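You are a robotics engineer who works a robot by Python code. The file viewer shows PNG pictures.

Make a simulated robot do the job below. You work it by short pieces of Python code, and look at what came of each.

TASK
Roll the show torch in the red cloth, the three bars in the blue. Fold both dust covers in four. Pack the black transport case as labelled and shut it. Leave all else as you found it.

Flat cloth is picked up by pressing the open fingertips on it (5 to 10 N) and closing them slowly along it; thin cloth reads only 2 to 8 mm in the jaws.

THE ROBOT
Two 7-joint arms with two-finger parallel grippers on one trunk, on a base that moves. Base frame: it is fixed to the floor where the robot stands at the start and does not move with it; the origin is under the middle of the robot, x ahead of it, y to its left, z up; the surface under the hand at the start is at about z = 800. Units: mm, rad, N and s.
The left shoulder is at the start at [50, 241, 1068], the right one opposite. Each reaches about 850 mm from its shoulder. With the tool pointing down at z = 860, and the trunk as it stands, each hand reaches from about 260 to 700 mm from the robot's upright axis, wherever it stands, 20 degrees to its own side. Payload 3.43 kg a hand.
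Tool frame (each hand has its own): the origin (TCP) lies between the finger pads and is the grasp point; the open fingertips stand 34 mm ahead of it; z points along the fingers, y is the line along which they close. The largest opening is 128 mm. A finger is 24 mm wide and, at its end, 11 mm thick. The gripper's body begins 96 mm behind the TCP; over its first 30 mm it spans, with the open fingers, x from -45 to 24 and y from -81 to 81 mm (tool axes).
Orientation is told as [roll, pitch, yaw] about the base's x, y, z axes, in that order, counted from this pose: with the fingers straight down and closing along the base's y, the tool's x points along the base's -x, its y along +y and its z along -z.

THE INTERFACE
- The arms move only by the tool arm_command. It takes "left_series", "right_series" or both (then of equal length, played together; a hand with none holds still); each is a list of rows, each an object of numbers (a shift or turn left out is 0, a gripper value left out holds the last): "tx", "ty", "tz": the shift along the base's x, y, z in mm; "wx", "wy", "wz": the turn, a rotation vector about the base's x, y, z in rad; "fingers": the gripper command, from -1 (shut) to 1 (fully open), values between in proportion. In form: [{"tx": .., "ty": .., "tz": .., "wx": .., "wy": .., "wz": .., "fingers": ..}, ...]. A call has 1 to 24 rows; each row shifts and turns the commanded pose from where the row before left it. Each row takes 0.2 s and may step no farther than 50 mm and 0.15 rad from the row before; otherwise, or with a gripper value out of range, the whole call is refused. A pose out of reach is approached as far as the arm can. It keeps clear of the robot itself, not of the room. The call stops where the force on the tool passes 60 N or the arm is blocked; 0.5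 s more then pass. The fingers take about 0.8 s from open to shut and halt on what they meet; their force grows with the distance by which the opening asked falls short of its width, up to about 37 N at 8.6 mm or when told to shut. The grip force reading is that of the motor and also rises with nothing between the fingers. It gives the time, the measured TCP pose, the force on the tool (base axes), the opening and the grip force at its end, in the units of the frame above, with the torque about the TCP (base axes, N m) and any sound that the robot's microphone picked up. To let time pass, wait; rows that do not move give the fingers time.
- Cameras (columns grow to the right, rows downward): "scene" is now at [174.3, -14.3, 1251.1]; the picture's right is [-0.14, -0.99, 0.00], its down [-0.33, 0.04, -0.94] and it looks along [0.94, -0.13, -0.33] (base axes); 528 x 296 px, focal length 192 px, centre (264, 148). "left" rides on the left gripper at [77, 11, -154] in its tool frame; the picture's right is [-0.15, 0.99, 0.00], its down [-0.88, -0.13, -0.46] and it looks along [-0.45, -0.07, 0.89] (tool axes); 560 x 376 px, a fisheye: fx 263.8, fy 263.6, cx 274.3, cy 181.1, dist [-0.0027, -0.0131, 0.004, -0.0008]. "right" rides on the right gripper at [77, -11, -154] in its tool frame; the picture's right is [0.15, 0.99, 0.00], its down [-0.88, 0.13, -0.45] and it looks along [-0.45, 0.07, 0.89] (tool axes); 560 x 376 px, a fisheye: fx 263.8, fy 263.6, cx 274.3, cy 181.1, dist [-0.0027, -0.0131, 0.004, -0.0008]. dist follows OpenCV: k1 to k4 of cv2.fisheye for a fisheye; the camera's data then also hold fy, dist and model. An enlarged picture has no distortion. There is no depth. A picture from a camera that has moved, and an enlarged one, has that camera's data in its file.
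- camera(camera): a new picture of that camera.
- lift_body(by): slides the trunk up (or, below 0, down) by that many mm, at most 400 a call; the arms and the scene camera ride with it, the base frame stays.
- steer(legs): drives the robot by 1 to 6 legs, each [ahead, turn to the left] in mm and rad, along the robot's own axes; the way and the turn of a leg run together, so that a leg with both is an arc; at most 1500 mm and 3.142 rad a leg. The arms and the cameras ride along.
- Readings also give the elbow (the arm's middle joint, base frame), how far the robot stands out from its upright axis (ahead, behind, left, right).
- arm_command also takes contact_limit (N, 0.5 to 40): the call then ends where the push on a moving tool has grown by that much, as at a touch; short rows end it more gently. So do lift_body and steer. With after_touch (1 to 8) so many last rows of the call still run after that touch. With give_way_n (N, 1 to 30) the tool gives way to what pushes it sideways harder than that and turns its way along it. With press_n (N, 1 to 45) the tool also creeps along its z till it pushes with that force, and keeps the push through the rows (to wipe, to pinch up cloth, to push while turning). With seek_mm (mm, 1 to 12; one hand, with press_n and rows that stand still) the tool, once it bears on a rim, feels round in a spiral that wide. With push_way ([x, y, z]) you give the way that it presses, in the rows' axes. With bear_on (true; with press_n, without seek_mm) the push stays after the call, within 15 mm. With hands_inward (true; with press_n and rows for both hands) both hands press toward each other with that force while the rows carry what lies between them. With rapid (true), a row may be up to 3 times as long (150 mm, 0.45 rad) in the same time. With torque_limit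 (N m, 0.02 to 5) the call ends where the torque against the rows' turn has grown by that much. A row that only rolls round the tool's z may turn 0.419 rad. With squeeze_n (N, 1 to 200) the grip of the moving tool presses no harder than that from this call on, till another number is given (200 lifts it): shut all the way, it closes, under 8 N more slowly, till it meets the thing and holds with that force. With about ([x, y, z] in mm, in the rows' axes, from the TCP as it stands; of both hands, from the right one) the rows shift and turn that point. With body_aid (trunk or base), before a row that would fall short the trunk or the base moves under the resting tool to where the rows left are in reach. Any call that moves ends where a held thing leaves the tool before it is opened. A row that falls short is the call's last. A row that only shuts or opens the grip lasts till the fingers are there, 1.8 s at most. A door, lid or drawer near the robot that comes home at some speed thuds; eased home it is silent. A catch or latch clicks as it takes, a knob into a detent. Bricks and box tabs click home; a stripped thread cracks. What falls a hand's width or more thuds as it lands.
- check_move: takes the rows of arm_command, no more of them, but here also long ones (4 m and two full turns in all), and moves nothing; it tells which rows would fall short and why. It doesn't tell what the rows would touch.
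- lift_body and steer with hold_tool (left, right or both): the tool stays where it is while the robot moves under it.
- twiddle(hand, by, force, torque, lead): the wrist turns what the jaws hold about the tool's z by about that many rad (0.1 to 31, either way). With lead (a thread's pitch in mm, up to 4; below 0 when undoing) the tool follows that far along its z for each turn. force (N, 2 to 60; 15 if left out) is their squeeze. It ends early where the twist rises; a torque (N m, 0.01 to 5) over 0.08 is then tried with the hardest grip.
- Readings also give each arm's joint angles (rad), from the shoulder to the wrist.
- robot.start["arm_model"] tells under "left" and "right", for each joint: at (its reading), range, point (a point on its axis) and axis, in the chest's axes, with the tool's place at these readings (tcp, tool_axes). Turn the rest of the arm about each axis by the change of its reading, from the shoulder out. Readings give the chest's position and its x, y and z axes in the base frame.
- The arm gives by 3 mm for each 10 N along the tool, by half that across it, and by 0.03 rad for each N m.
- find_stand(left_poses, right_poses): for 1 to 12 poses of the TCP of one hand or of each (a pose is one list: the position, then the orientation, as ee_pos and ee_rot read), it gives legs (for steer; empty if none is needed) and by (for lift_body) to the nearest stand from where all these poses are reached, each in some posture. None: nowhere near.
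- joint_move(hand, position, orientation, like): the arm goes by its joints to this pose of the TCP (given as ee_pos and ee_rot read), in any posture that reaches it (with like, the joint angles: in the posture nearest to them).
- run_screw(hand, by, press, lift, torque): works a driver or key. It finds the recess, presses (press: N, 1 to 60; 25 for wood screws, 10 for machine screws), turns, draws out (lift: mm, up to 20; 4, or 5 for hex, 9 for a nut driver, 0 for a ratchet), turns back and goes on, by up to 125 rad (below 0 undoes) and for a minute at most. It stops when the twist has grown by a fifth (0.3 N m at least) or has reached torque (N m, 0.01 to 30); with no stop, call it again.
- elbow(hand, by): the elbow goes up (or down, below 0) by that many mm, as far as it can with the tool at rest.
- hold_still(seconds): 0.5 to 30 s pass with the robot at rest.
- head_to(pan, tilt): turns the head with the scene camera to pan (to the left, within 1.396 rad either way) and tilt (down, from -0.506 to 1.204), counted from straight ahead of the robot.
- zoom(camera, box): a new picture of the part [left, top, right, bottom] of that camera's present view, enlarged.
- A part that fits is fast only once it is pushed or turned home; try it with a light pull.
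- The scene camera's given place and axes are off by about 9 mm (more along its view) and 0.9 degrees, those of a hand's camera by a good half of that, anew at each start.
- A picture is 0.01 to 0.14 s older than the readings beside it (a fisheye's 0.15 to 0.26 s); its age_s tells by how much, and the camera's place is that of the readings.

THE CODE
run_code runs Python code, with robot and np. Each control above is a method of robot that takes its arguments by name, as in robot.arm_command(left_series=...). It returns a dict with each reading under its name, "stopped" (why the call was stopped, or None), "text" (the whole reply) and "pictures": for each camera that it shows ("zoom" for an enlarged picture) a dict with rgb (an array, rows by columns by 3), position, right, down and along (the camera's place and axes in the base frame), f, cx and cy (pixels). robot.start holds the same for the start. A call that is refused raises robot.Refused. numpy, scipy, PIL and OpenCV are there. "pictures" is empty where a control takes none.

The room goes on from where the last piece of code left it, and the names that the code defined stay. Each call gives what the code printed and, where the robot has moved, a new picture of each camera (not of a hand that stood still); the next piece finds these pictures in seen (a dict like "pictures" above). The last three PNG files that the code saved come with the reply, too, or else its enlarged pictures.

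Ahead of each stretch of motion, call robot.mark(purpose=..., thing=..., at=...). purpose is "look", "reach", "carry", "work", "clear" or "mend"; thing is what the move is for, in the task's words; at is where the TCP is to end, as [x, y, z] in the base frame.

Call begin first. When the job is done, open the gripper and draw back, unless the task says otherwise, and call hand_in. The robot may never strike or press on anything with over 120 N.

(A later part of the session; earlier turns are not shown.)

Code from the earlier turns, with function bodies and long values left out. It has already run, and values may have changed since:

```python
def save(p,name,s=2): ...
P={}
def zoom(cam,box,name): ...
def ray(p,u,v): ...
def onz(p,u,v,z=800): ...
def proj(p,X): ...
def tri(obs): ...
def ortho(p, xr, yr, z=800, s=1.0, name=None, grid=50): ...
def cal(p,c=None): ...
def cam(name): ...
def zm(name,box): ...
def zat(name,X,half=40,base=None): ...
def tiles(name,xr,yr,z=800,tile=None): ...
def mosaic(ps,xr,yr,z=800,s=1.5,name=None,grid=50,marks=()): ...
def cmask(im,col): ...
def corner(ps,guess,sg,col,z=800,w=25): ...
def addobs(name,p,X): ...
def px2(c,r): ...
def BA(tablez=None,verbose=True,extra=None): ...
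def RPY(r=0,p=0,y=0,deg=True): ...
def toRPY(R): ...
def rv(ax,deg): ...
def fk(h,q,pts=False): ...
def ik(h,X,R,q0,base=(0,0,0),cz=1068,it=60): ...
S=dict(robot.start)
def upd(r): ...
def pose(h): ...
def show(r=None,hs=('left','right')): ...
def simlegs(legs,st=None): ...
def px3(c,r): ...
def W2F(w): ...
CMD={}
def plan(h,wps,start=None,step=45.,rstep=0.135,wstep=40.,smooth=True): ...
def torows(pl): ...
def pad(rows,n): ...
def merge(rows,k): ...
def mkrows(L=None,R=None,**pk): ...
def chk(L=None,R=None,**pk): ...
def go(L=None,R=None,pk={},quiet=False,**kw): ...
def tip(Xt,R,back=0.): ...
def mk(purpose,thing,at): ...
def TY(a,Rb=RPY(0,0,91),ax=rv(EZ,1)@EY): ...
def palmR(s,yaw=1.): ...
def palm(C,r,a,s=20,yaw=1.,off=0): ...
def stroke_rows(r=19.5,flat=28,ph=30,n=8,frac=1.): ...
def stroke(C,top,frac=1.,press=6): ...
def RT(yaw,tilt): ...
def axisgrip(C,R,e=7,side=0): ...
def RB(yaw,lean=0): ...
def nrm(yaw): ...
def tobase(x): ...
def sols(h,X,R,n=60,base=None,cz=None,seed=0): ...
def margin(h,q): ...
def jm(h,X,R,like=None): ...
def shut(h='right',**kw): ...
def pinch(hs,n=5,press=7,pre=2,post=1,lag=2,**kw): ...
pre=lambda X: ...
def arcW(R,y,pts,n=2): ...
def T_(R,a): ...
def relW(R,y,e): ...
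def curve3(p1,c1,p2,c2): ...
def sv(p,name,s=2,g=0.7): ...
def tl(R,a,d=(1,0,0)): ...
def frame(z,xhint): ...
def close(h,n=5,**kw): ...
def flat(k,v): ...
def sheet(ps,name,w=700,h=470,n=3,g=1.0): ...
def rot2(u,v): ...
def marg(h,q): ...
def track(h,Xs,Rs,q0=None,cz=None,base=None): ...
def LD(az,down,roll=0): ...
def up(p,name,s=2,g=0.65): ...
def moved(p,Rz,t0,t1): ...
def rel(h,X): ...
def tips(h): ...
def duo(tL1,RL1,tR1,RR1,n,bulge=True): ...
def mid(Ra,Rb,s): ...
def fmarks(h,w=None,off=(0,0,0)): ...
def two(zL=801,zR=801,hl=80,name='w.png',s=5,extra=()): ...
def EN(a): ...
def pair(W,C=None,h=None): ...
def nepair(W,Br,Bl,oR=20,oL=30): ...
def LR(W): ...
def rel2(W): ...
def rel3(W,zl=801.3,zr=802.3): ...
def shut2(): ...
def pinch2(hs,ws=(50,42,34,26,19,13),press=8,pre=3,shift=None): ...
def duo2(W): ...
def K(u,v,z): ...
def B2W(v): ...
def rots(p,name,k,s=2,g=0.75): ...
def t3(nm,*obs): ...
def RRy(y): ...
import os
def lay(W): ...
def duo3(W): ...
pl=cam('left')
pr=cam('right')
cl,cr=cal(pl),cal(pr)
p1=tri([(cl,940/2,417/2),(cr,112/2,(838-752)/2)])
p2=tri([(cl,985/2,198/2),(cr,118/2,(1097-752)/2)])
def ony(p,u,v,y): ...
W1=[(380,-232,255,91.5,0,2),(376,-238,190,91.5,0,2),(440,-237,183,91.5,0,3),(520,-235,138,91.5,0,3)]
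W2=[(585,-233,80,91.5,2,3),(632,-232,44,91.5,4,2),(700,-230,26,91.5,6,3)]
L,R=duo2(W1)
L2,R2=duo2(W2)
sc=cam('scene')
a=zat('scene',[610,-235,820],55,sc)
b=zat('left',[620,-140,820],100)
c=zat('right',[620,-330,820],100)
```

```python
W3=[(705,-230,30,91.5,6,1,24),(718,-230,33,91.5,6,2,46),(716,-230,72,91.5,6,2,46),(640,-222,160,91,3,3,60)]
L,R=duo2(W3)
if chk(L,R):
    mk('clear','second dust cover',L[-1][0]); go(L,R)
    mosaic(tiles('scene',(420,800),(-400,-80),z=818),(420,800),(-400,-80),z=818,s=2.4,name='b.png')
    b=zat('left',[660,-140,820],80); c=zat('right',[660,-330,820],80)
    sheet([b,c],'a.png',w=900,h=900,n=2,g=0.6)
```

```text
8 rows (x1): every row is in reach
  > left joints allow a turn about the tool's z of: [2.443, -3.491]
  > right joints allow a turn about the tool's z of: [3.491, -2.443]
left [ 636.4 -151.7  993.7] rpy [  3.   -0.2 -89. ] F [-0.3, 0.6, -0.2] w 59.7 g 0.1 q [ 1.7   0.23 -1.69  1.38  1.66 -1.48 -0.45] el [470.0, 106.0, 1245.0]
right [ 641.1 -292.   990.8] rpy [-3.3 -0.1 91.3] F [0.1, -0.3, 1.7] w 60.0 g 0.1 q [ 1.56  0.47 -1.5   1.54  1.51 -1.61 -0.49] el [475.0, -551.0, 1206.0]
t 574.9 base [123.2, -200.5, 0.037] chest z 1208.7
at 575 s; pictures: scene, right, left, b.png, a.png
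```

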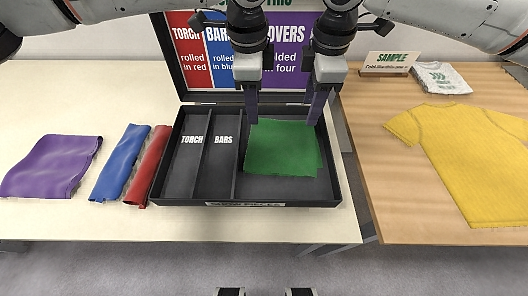

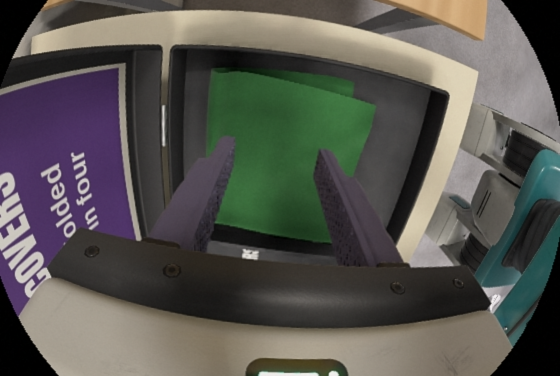

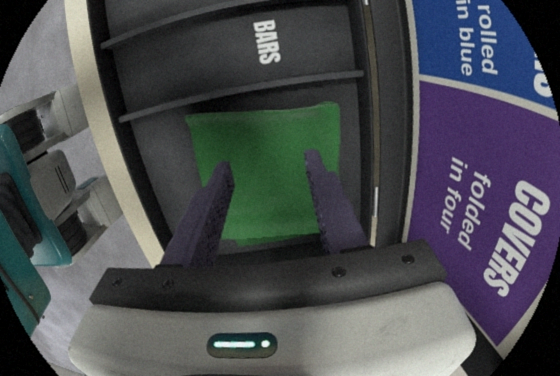

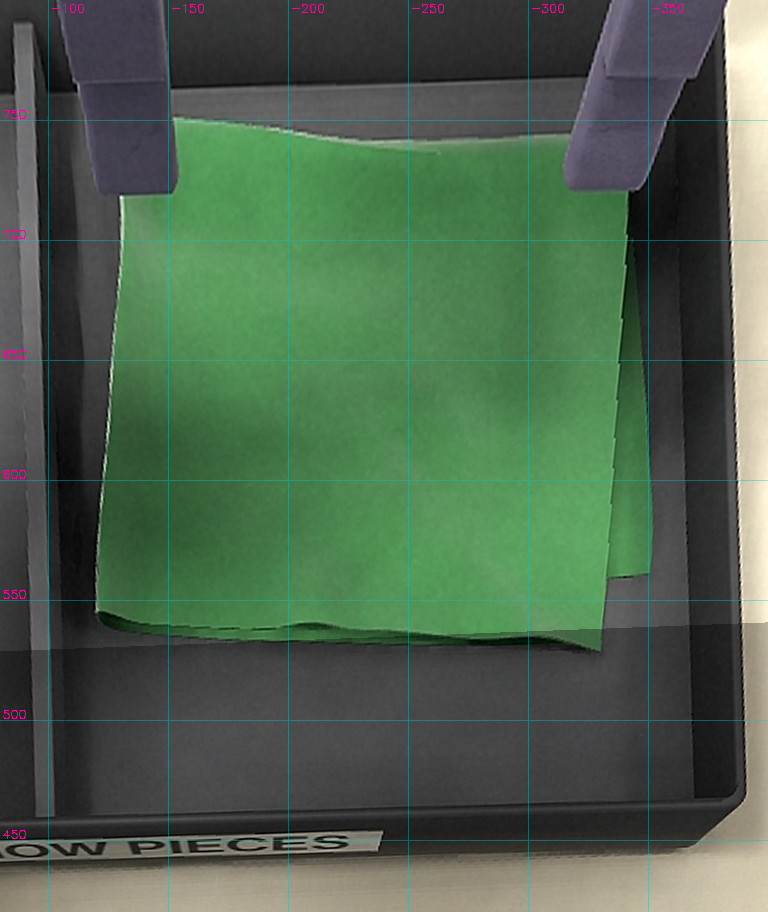

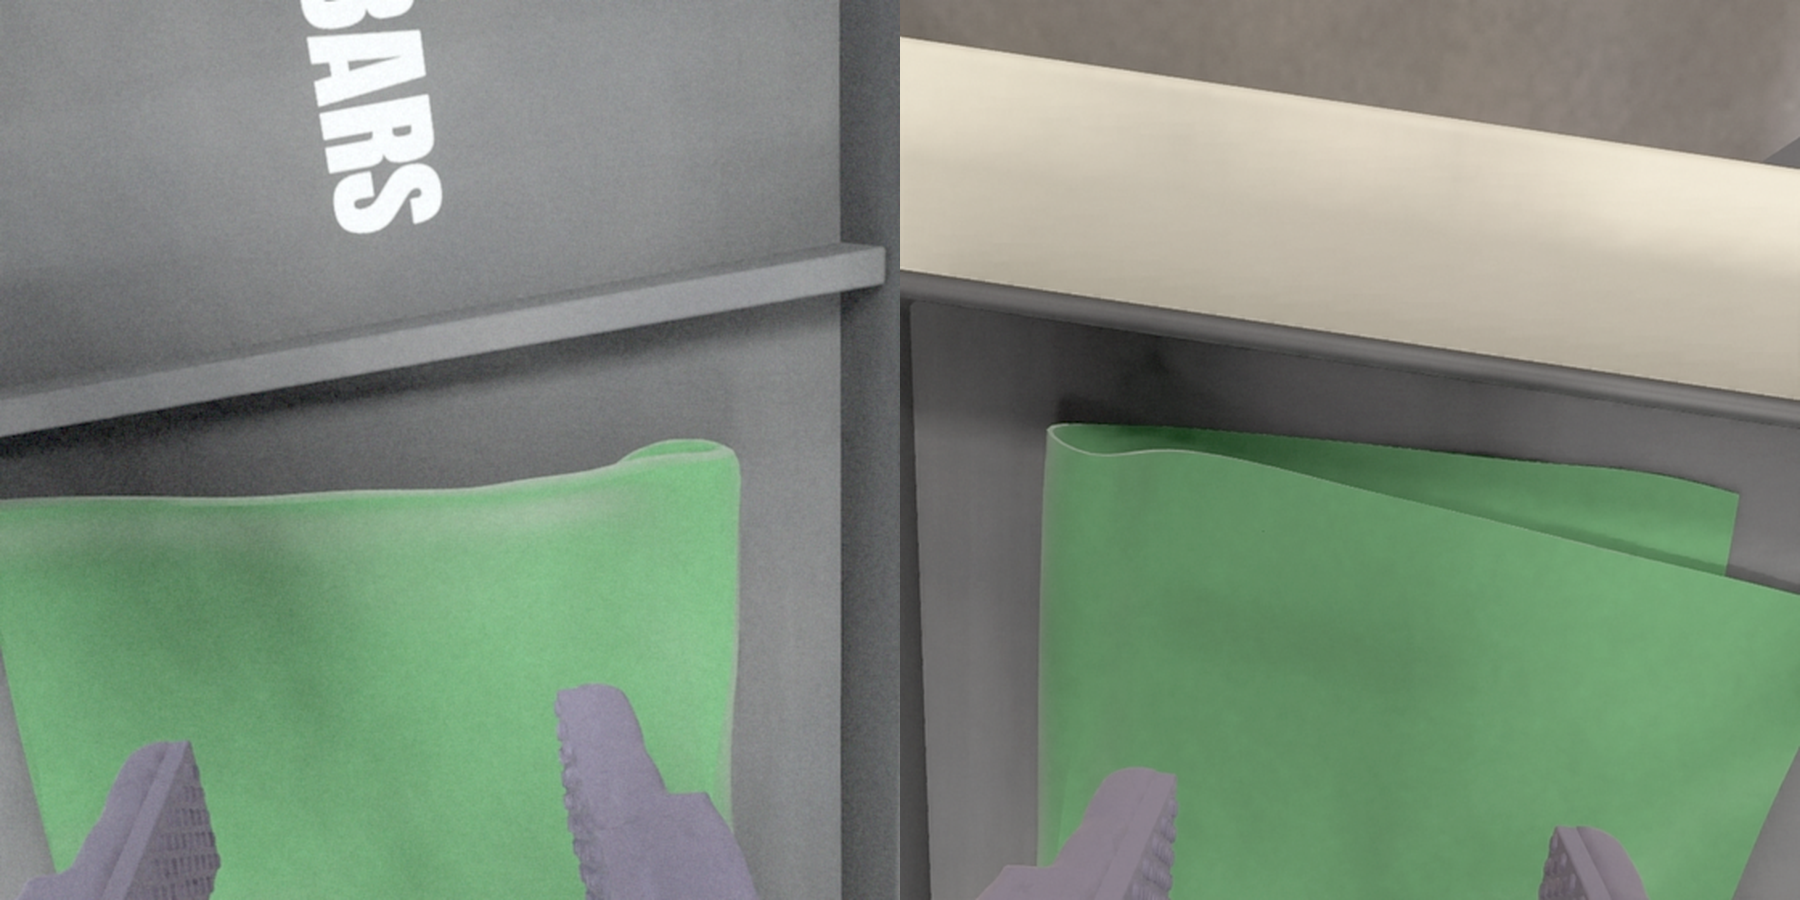

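```python
legs=[[-235,1.534],[655,0]]; print(simlegs(legs))
mk('reach','first dust cover',[640,445,994])
r=upd(robot.steer(legs=legs)); b=S['robot x, y, heading']; print(b, r['stopped'])
d=0.0-b[2]; Rr_=(108-b[0])/(np.sin(b[2])-0); legs=[[abs(Rr_*d),d]]; print(legs,simlegs(legs))
if not r['stopped'] and abs(simlegs(legs)[1]-447)<60:
    r=upd(robot.steer(legs=legs)); show(r)
    mosaic(tiles('scene',(400,720),(300,600),z=808),(400,720),(300,600),z=808,s=2.6,name='b.png')
    b_=zat('left',[600,530,810],80); c=zat('right',[600,360,810],80)
    sheet([b_,c],'a.png',w=900,h=900,n=2,g=0.6)
```

```text
[-24.46077159 301.379371     1.571     ]
[-8.3, 295.3, 1.559] None
[[np.float64(181.32431579450514), -1.559]] [108.         410.23611579   0.        ]
left [618.4 444.8 993.1] rpy [  3.   -0.2 -90.7] F [1.1, 0.3, -0.2] w 59.7 g 0.0 q [ 1.7   0.23 -1.69  1.38  1.66 -1.48 -0.45] el [459.0, 708.0, 1244.0]
right [618.6 305.5 991.2] rpy [-3.3  0.  89.6] F [-0.9, -0.9, 1.8] w 60.0 g 0.1 q [ 1.56  0.47 -1.49  1.54  1.51 -1.61 -0.49] el [446.0, 51.0, 1206.0]
t 586.7 base [109.5, 410.8, 0.014] chest z 1208.7
at 587 s; pictures: scene, right, left, b.png, a.png
```

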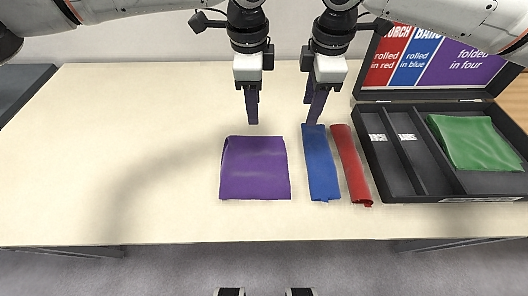

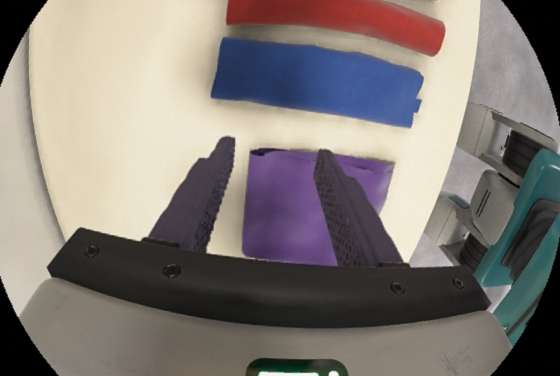

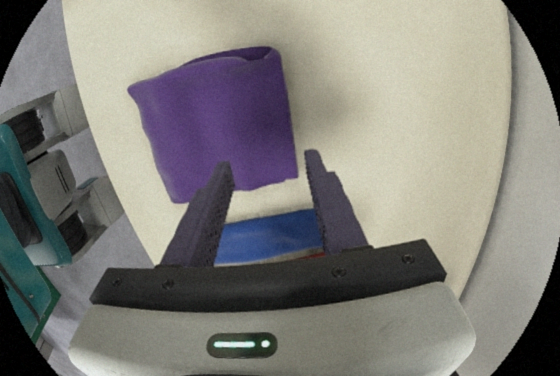

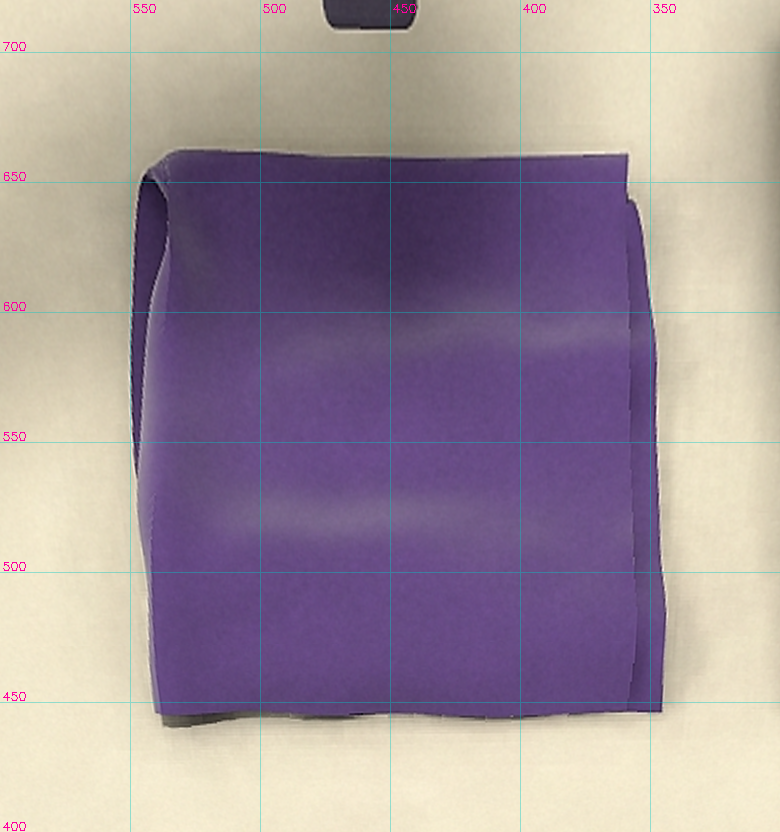

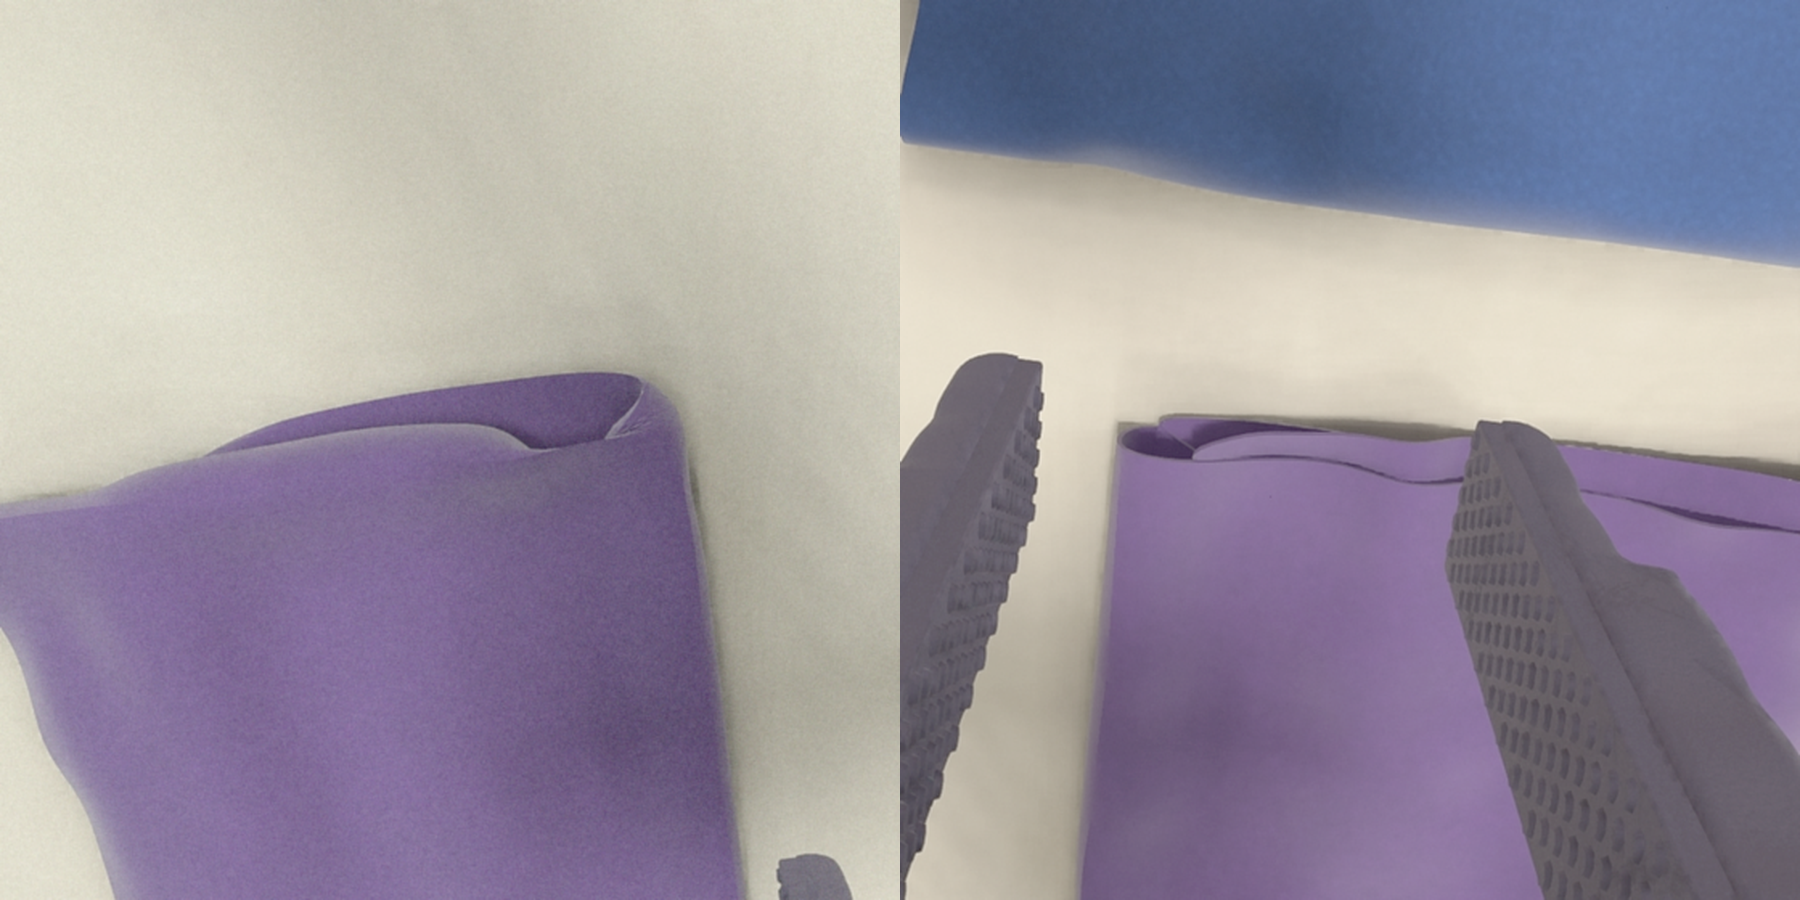

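```python
hw=65
W=[(635,440,90,90,-6,3,60),(641,448,42,90,-11,3,56)]
L,R=duo2(W); L1,R1=duo2([(642,448,8,90,-11,3,56)])
if chk(L+L1,R+R1):
    mk('reach','first dust cover',L1[-1][0]); go(L,R)
    two(808,808,hl=70,s=6); os.remove('tmp.png')
    b_=zat('left',[630,520,810],60); c=zat('right',[630,370,810],60)
    sheet([b_,c],'a.png',w=900,h=900,n=2,g=0.6)
```

```text
9 rows (x1): every row is in reach
  > left joints allow a turn about the tool's z of: [2.094, -3.84]
  > right joints allow a turn about the tool's z of: [3.84, -2.094]
left [647.  512.3 875.4] rpy [-11.    0.2 -90.2] F [0.9, 0.1, 0.0] w 56.6 g 0.0 q [ 1.45  0.18 -1.73  0.92  1.71 -1.5  -0.86] el [461.0, 693.0, 1171.0]
right [647.3 382.8 875.4] rpy [11.  -0.1 89.8] F [-0.3, -0.2, -0.2] w 55.9 g 0.0 q [ 1.36  0.   -1.53  0.75  1.53 -1.58 -0.82] el [463.0, 192.0, 1148.0]
t 588.6 base [109.6, 410.8, 0.014] chest z 1210.8
at 589 s; pictures: scene, right, left, w.png, a.png
```

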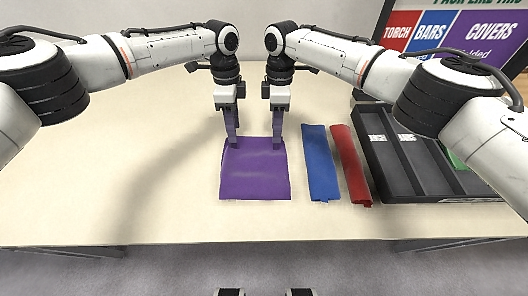

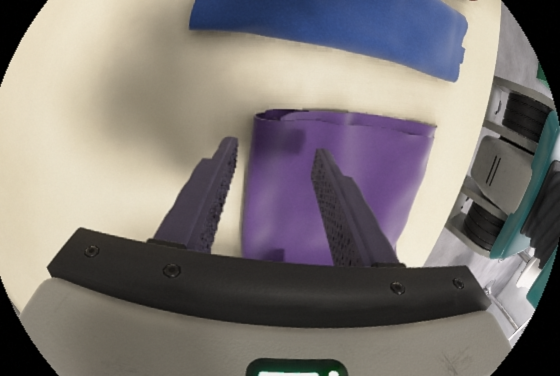

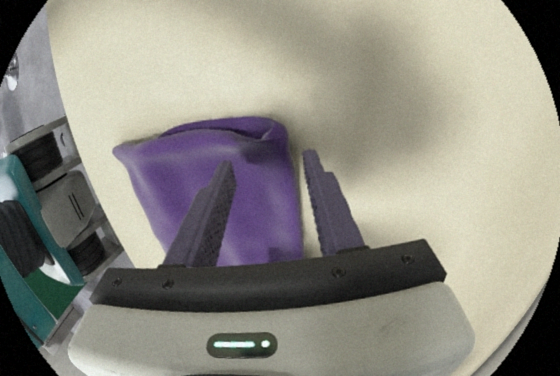

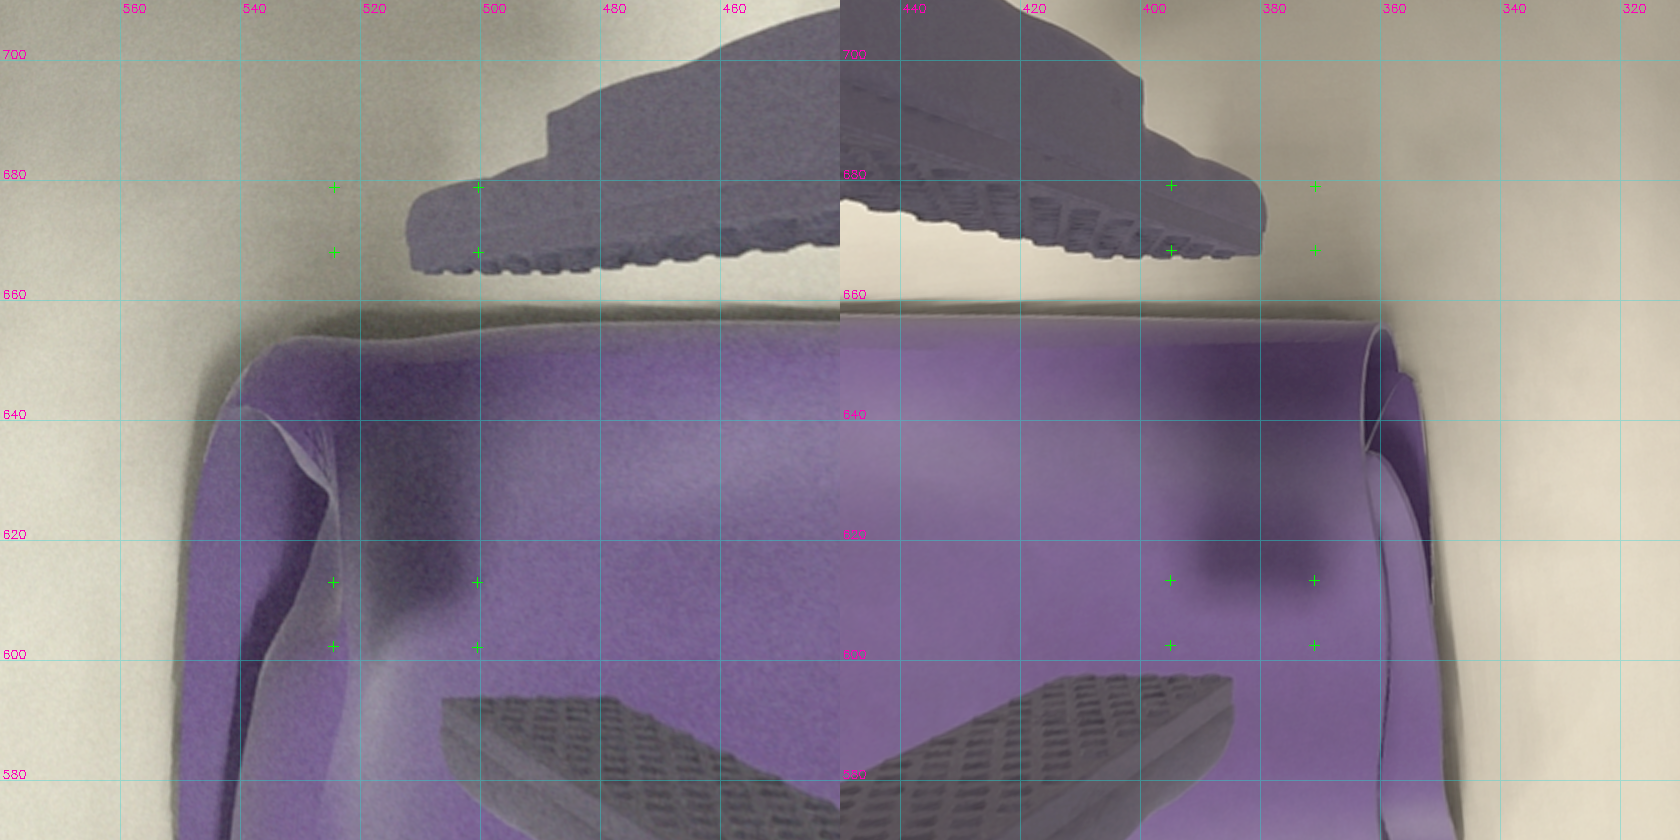

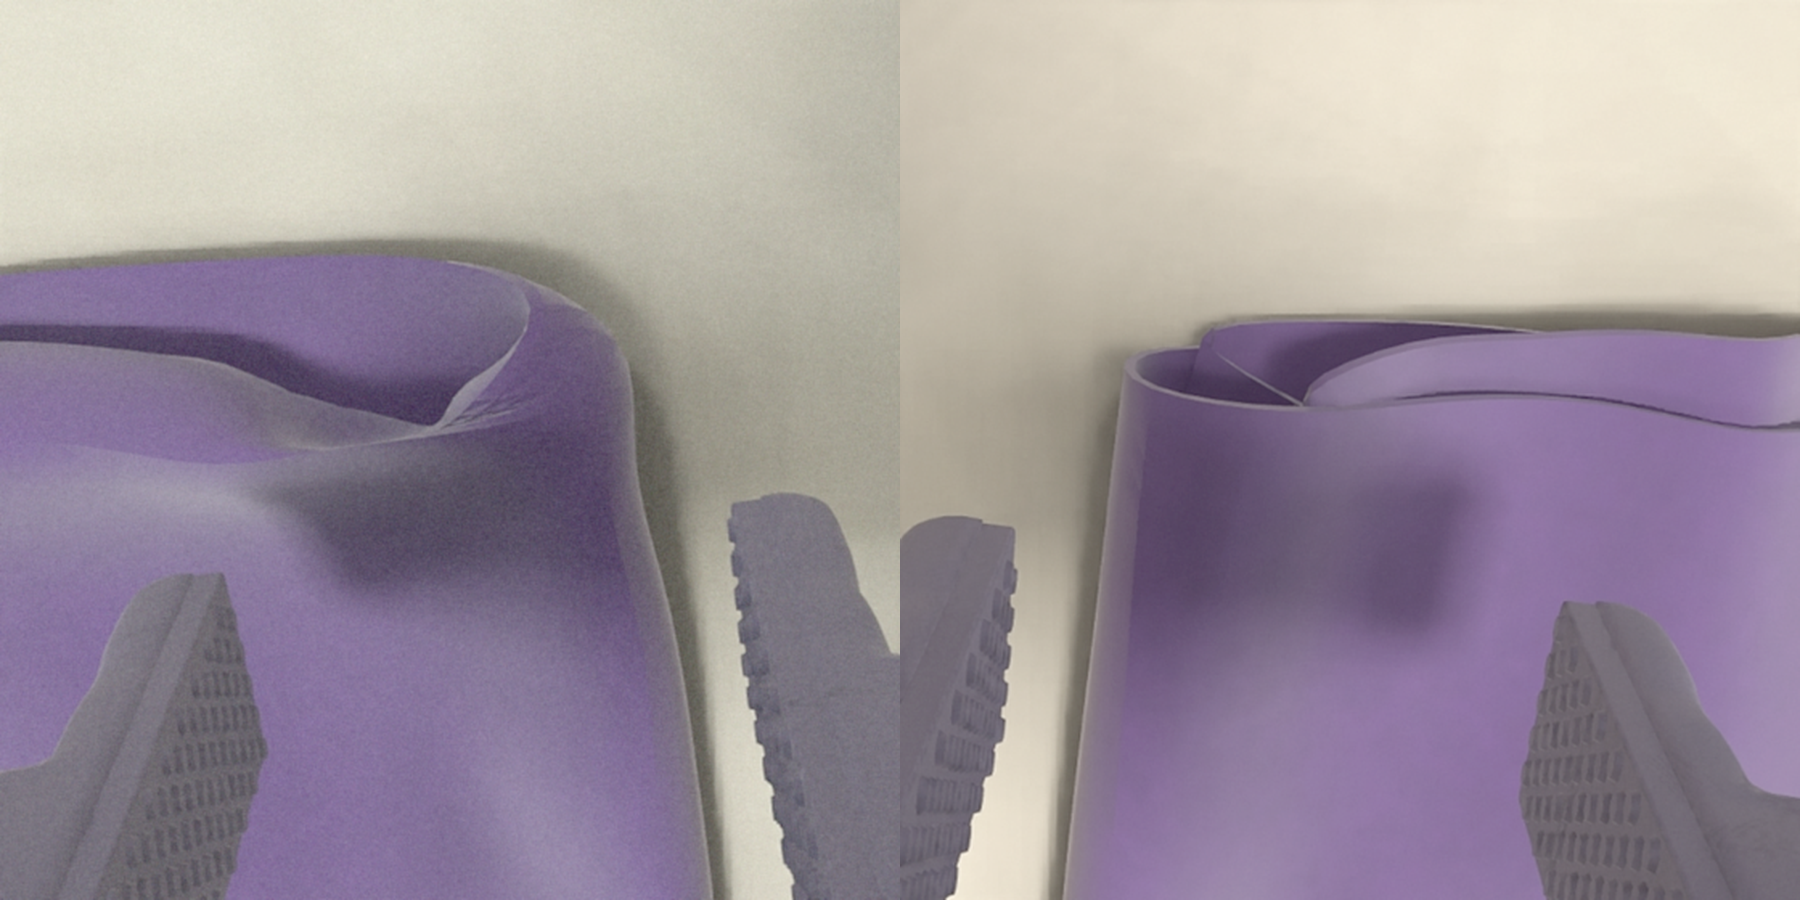

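```python
L1,R1=duo2([(641,447,22,90,-5,2,56),(641,447,5,90,-3,2,56)])
mk('reach','first dust cover',L1[-1][0]); go(L1,R1,quiet=True); show()
rows=[dict(fingers=W2F(w)) for w in (56,56,48,41,34,28)]
r=upd(robot.arm_command(left_series=rows,right_series=rows,press_n=7)); CMD['left']=CMD['right']=28; show(r)
b_=zat('left',tips('left')+[0,10,0],60); c=zat('right',tips('right')+[0,-10,0],60)
sheet([b_,c],'a.png',w=900,h=900,n=2,g=0.6)
```

```text
left [643.2 512.7 839. ] rpy [ -3.    0.  -89.7] F [-0.1, 0.1, 0.0] w 56.6 g 0.0 q [ 1.42  0.27 -1.77  1.13  1.58 -1.32 -0.71] el [455.0, 720.0, 1158.0]
right [642.7 382.  839.8] rpy [ 3.2  0.3 90.3] F [0.8, -0.4, 1.5] w 55.9 g 0.0 q [ 1.33  0.1  -1.61  0.99  1.44 -1.42 -0.67] el [461.0, 162.0, 1134.0]
t 589.9 base [109.6, 410.8, 0.014] chest z 1208.7
  > left joints allow a turn about the tool's z of: [2.269, -3.665]
  > right joints allow a turn about the tool's z of: [3.665, -2.269]
left [642.7 511.5 836.1] rpy [ -3.2  -0.2 -89.8] F [-0.4, 0.0, 6.3] w 27.7 g 2.0 q [ 1.41  0.27 -1.77  1.12  1.58 -1.32 -0.72] el [455.0, 718.0, 1155.0]
right [642.3 383.  838.2] rpy [ 3.4  0.4 90.3] F [-2.0, -0.3, 5.9] w 28.1 g 2.2 q [ 1.32  0.09 -1.61  0.97  1.44 -1.43 -0.68] el [461.0, 165.0, 1132.1]
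t 591.8 base [109.6, 410.8, 0.014] chest z 1208.7
at 592 s; pictures: scene, right, left, a.png
```

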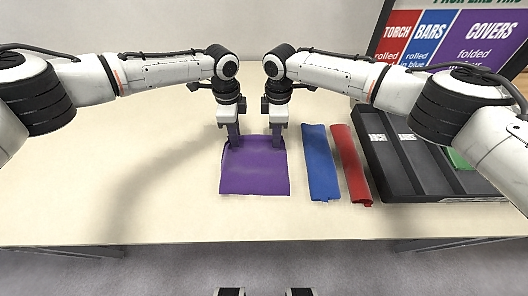

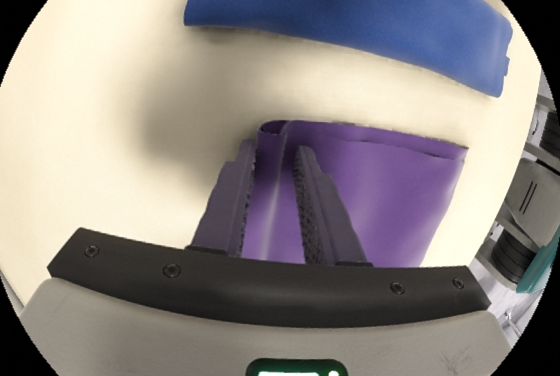

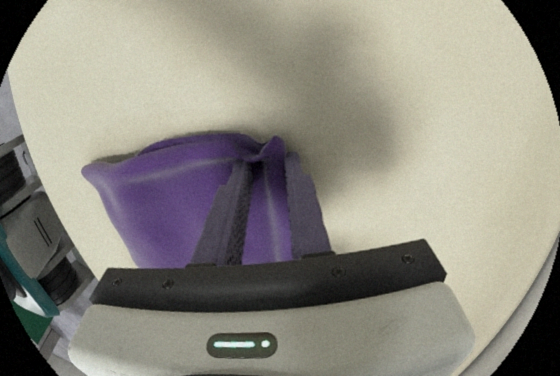

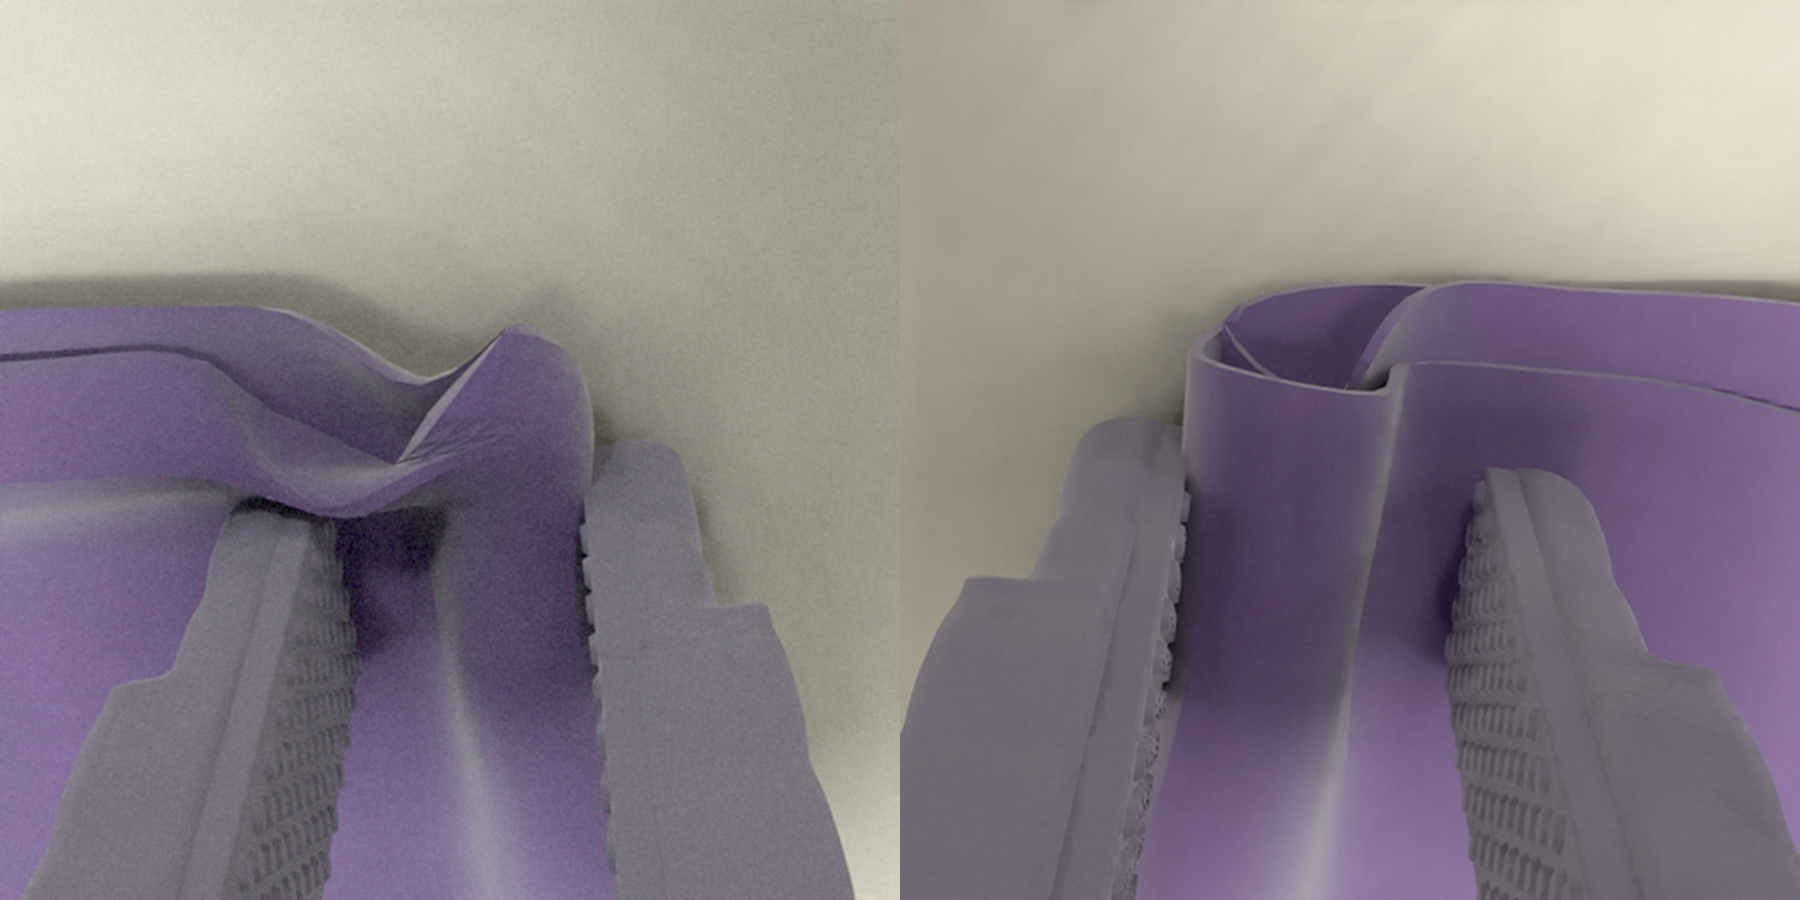

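```python
rows=[dict(fingers=W2F(w)) for w in (28,21,14)]+[dict(fingers=-1)]
r=upd(robot.arm_command(left_series=rows,right_series=rows,press_n=6)); CMD['left']=CMD['right']=0; show(r)
rows=[dict(tz=2,fingers=-1),dict(tz=3,fingers=-1),dict(tz=6,fingers=-1)]
r=upd(robot.arm_command(left_series=rows,right_series=rows,squeeze_n=200)); show(r)
b_=zat('left',tips('left')+[0,10,0],60); c=zat('right',tips('right')+[0,-10,0],60); a=zat('scene',[620,447,815],40)
sheet([b_,c,a],'a.png',w=900,h=700,n=2,g=0.6)
```

```text
> left joints allow a turn about the tool's z of: [2.269, -3.665]
  > right joints allow a turn about the tool's z of: [3.665, -2.269]
left [643.1 510.4 836.9] rpy [ -2.8  -0.4 -89.8] F [-0.5, -1.6, 6.3] w 7.2 g 7.8 q [ 1.41  0.27 -1.76  1.13  1.57 -1.32 -0.71] el [454.0, 720.0, 1155.0]
right [642.6 383.3 839.1] rpy [ 2.9 -0.2 90.4] F [-0.6, -0.4, 5.7] w 10.6 g 34.1 q [ 1.32  0.1  -1.61  0.99  1.44 -1.42 -0.67] el [460.0, 162.0, 1132.0]
t 598.2 base [109.6, 410.8, 0.014] chest z 1208.7
  > left joints allow a turn about the tool's z of: [2.269, -3.665]
  > right joints allow a turn about the tool's z of: [3.665, -2.269]
left [643.2 512.1 844.9] rpy [ -2.9  -0.2 -89.8] F [-0.4, -1.1, -1.6] w 6.1 g 3.6 q [ 1.42  0.28 -1.75  1.15  1.57 -1.34 -0.7 ] el [454.1, 723.0, 1160.0]
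right [642.3 382.1 846.3] rpy [ 3.  -0.1 90.3] F [-0.1, 1.9, 0.2] w 5.7 g 16.0 q [ 1.34  0.11 -1.6   1.01  1.44 -1.43 -0.66] el [461.0, 158.0, 1136.0]
t 599.2 base [109.5, 410.9, 0.014] chest z 1208.6
at 599 s; pictures: scene, right, left, a.png
```

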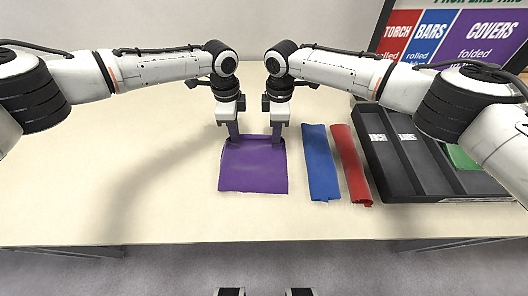

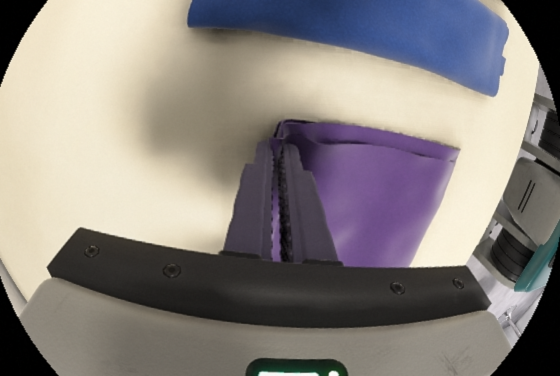

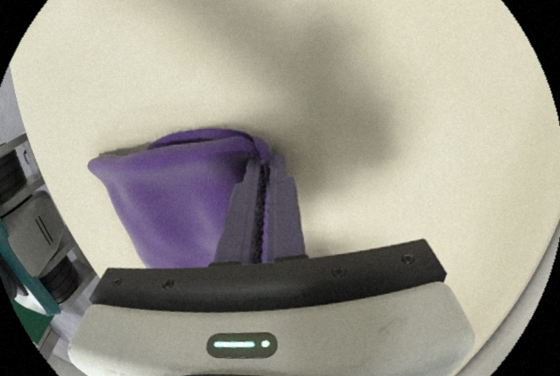

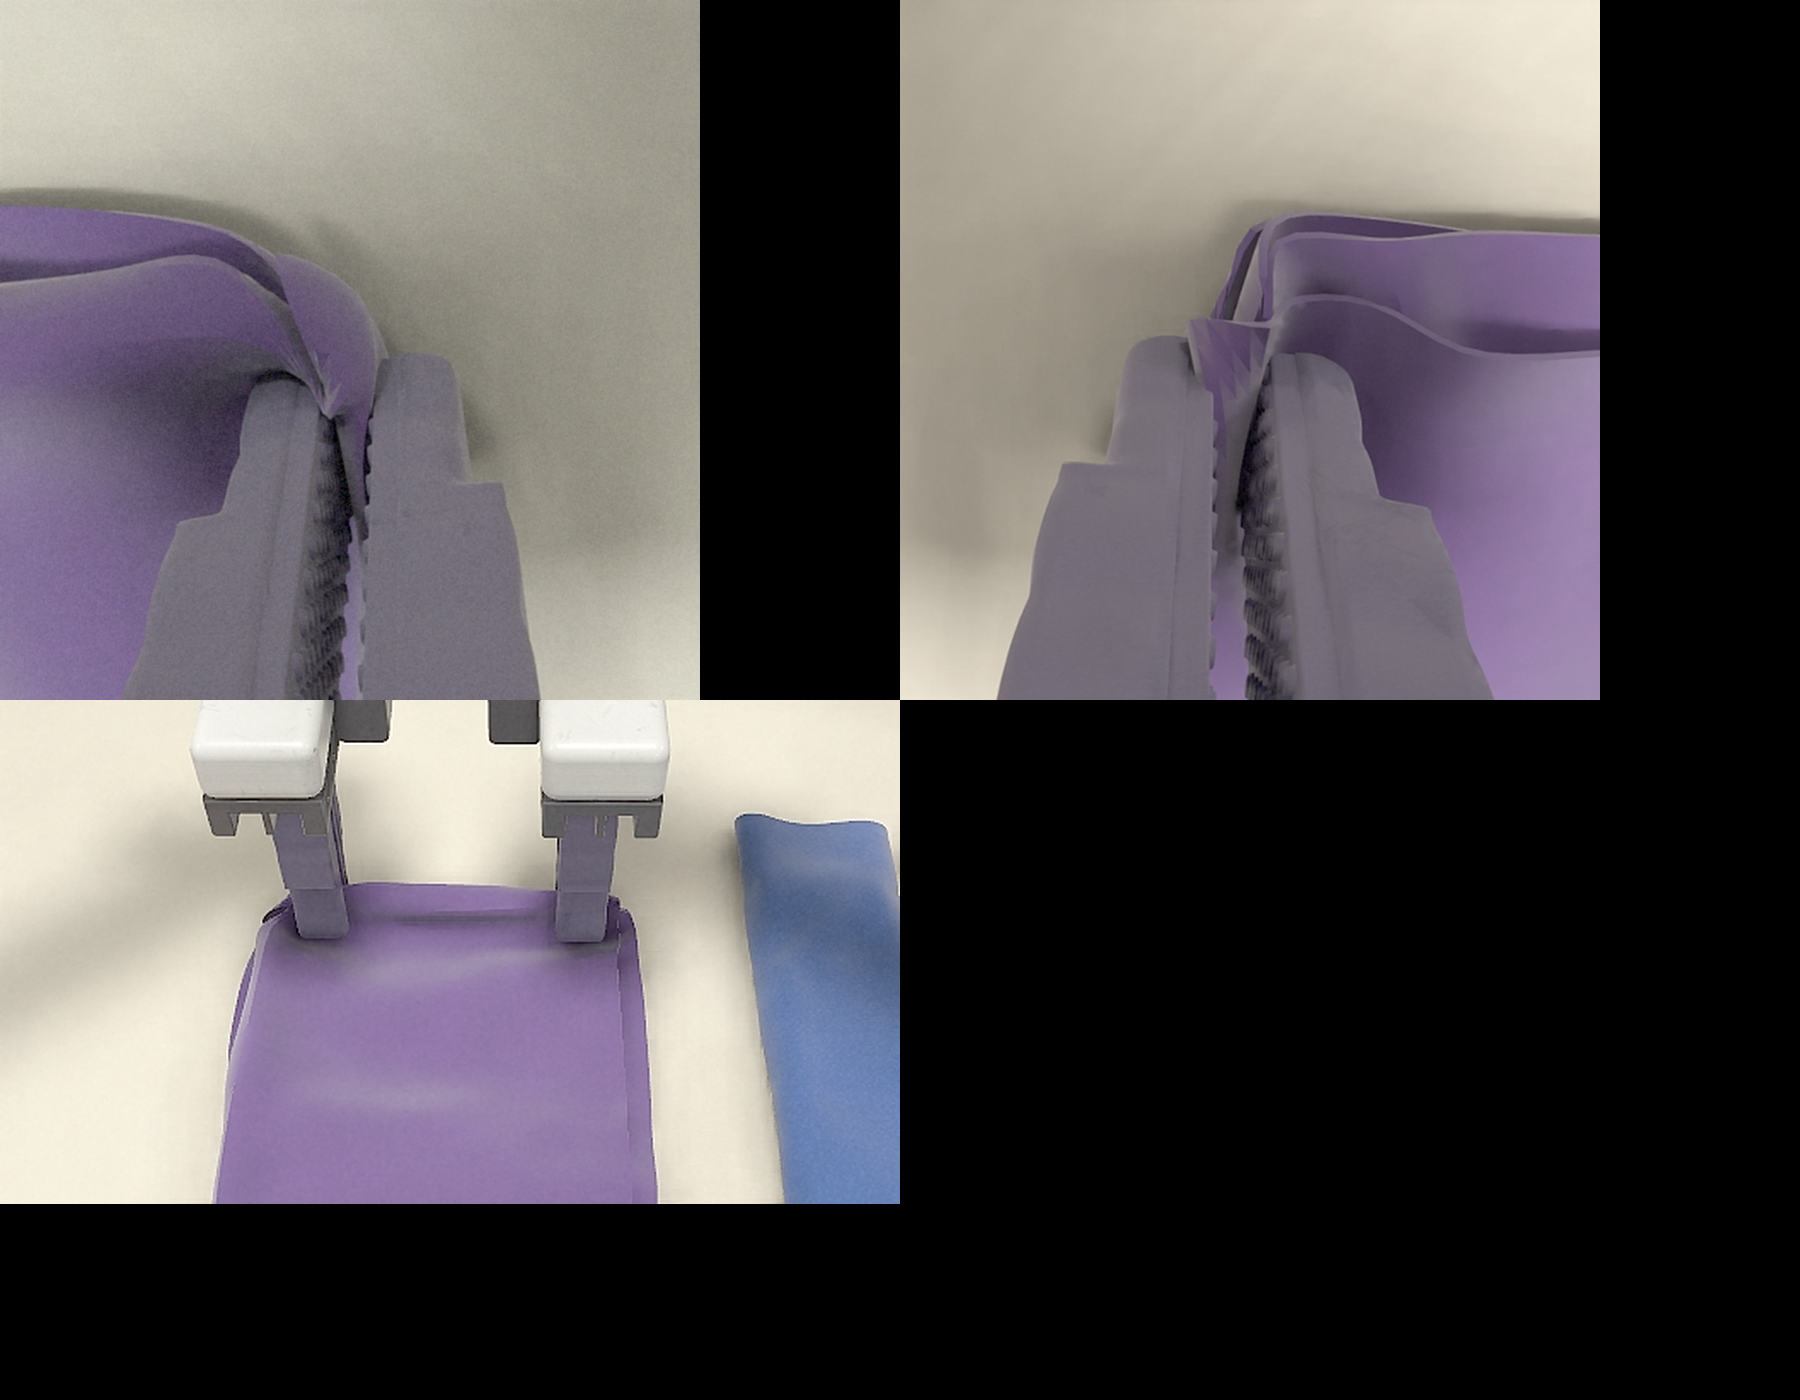

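```python
rows=[dict(fingers=-1)]
r=upd(robot.arm_command(left_series=rows,right_series=rows,squeeze_n=30)); show(r)
```

```text
> left joints allow a turn about the tool's z of: [2.269, -3.665]
  > right joints allow a turn about the tool's z of: [3.665, -2.269]
left [643.2 511.8 844.3] rpy [ -2.9  -0.3 -89.8] F [-0.3, -1.3, -0.2] w 3.4 g 29.0 q [ 1.42  0.28 -1.75  1.14  1.57 -1.34 -0.7 ] el [454.0, 722.0, 1159.0]
right [642.3 382.6 846.7] rpy [ 3.1  0.1 90.3] F [0.3, 0.6, -0.3] w 4.9 g 37.0 q [ 1.34  0.11 -1.6   1.01  1.44 -1.44 -0.66] el [461.0, 159.0, 1136.0]
t 600.0 base [109.6, 410.8, 0.014] chest z 1208.7
at 600 s; pictures: scene
```

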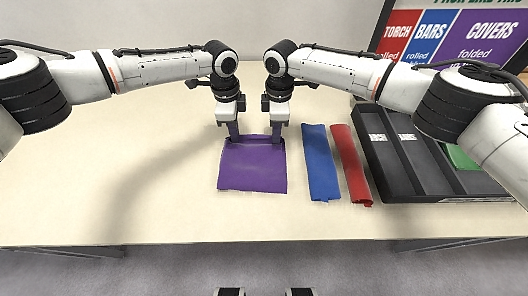

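```python
tL,tR=tips('left'),tips('right'); C0=(tL+tR)/2; d=tL-tR; hw=np.hypot(d[0],d[1])/2; az0=np.degrees(np.arctan2(d[1],d[0])); print(C0,hw,az0)
W=[(610,447,70,90,-2,2),(520,447,170,90,0,4),(480,440,240,90.5,0,3),(392,415,278,90.8,0,3)]
L,R=duo2(W)
if chk(L,R):
    mk('carry','first dust cover',L[-1][0]); go(L,R)
    sc=cam('scene'); a=zat('scene',[392,415,980],70,sc); b=zat('left',[392,510,930],75); c=zat('right',[392,320,930],75)
    sheet([a,b,c],'a.png',w=900,h=700,n=2,g=0.6)
```

```text
[640.96633948 447.07309692 811.54712986] 64.55249081801453 89.55525441997692
12 rows (x1): every row is in reach
  > left joints allow a turn about the tool's z of: [3.316, -3.665]
  > right joints allow a turn about the tool's z of: [3.665, -3.316]
left [ 390.7  479.8 1112.4] rpy [ -0.1   0.1 -89.1] F [0.0, -1.6, 0.9] w 3.4 g 28.3 q [ 1.96  0.47 -1.43  2.16  2.04 -1.63  0.16] el [417.0, 778.0, 1321.0]
right [ 393.3  349.9 1111.7] rpy [ 0.   0.  90.8] F [-0.1, 1.5, 0.2] w 4.9 g 37.0 q [ 1.82  0.44 -1.3   2.15  1.98 -1.75  0.21] el [439.0, 59.0, 1286.0]
t 602.9 base [109.5, 410.8, 0.014] chest z 1208.8
at 604 s; pictures: scene, right, left, a.png
```

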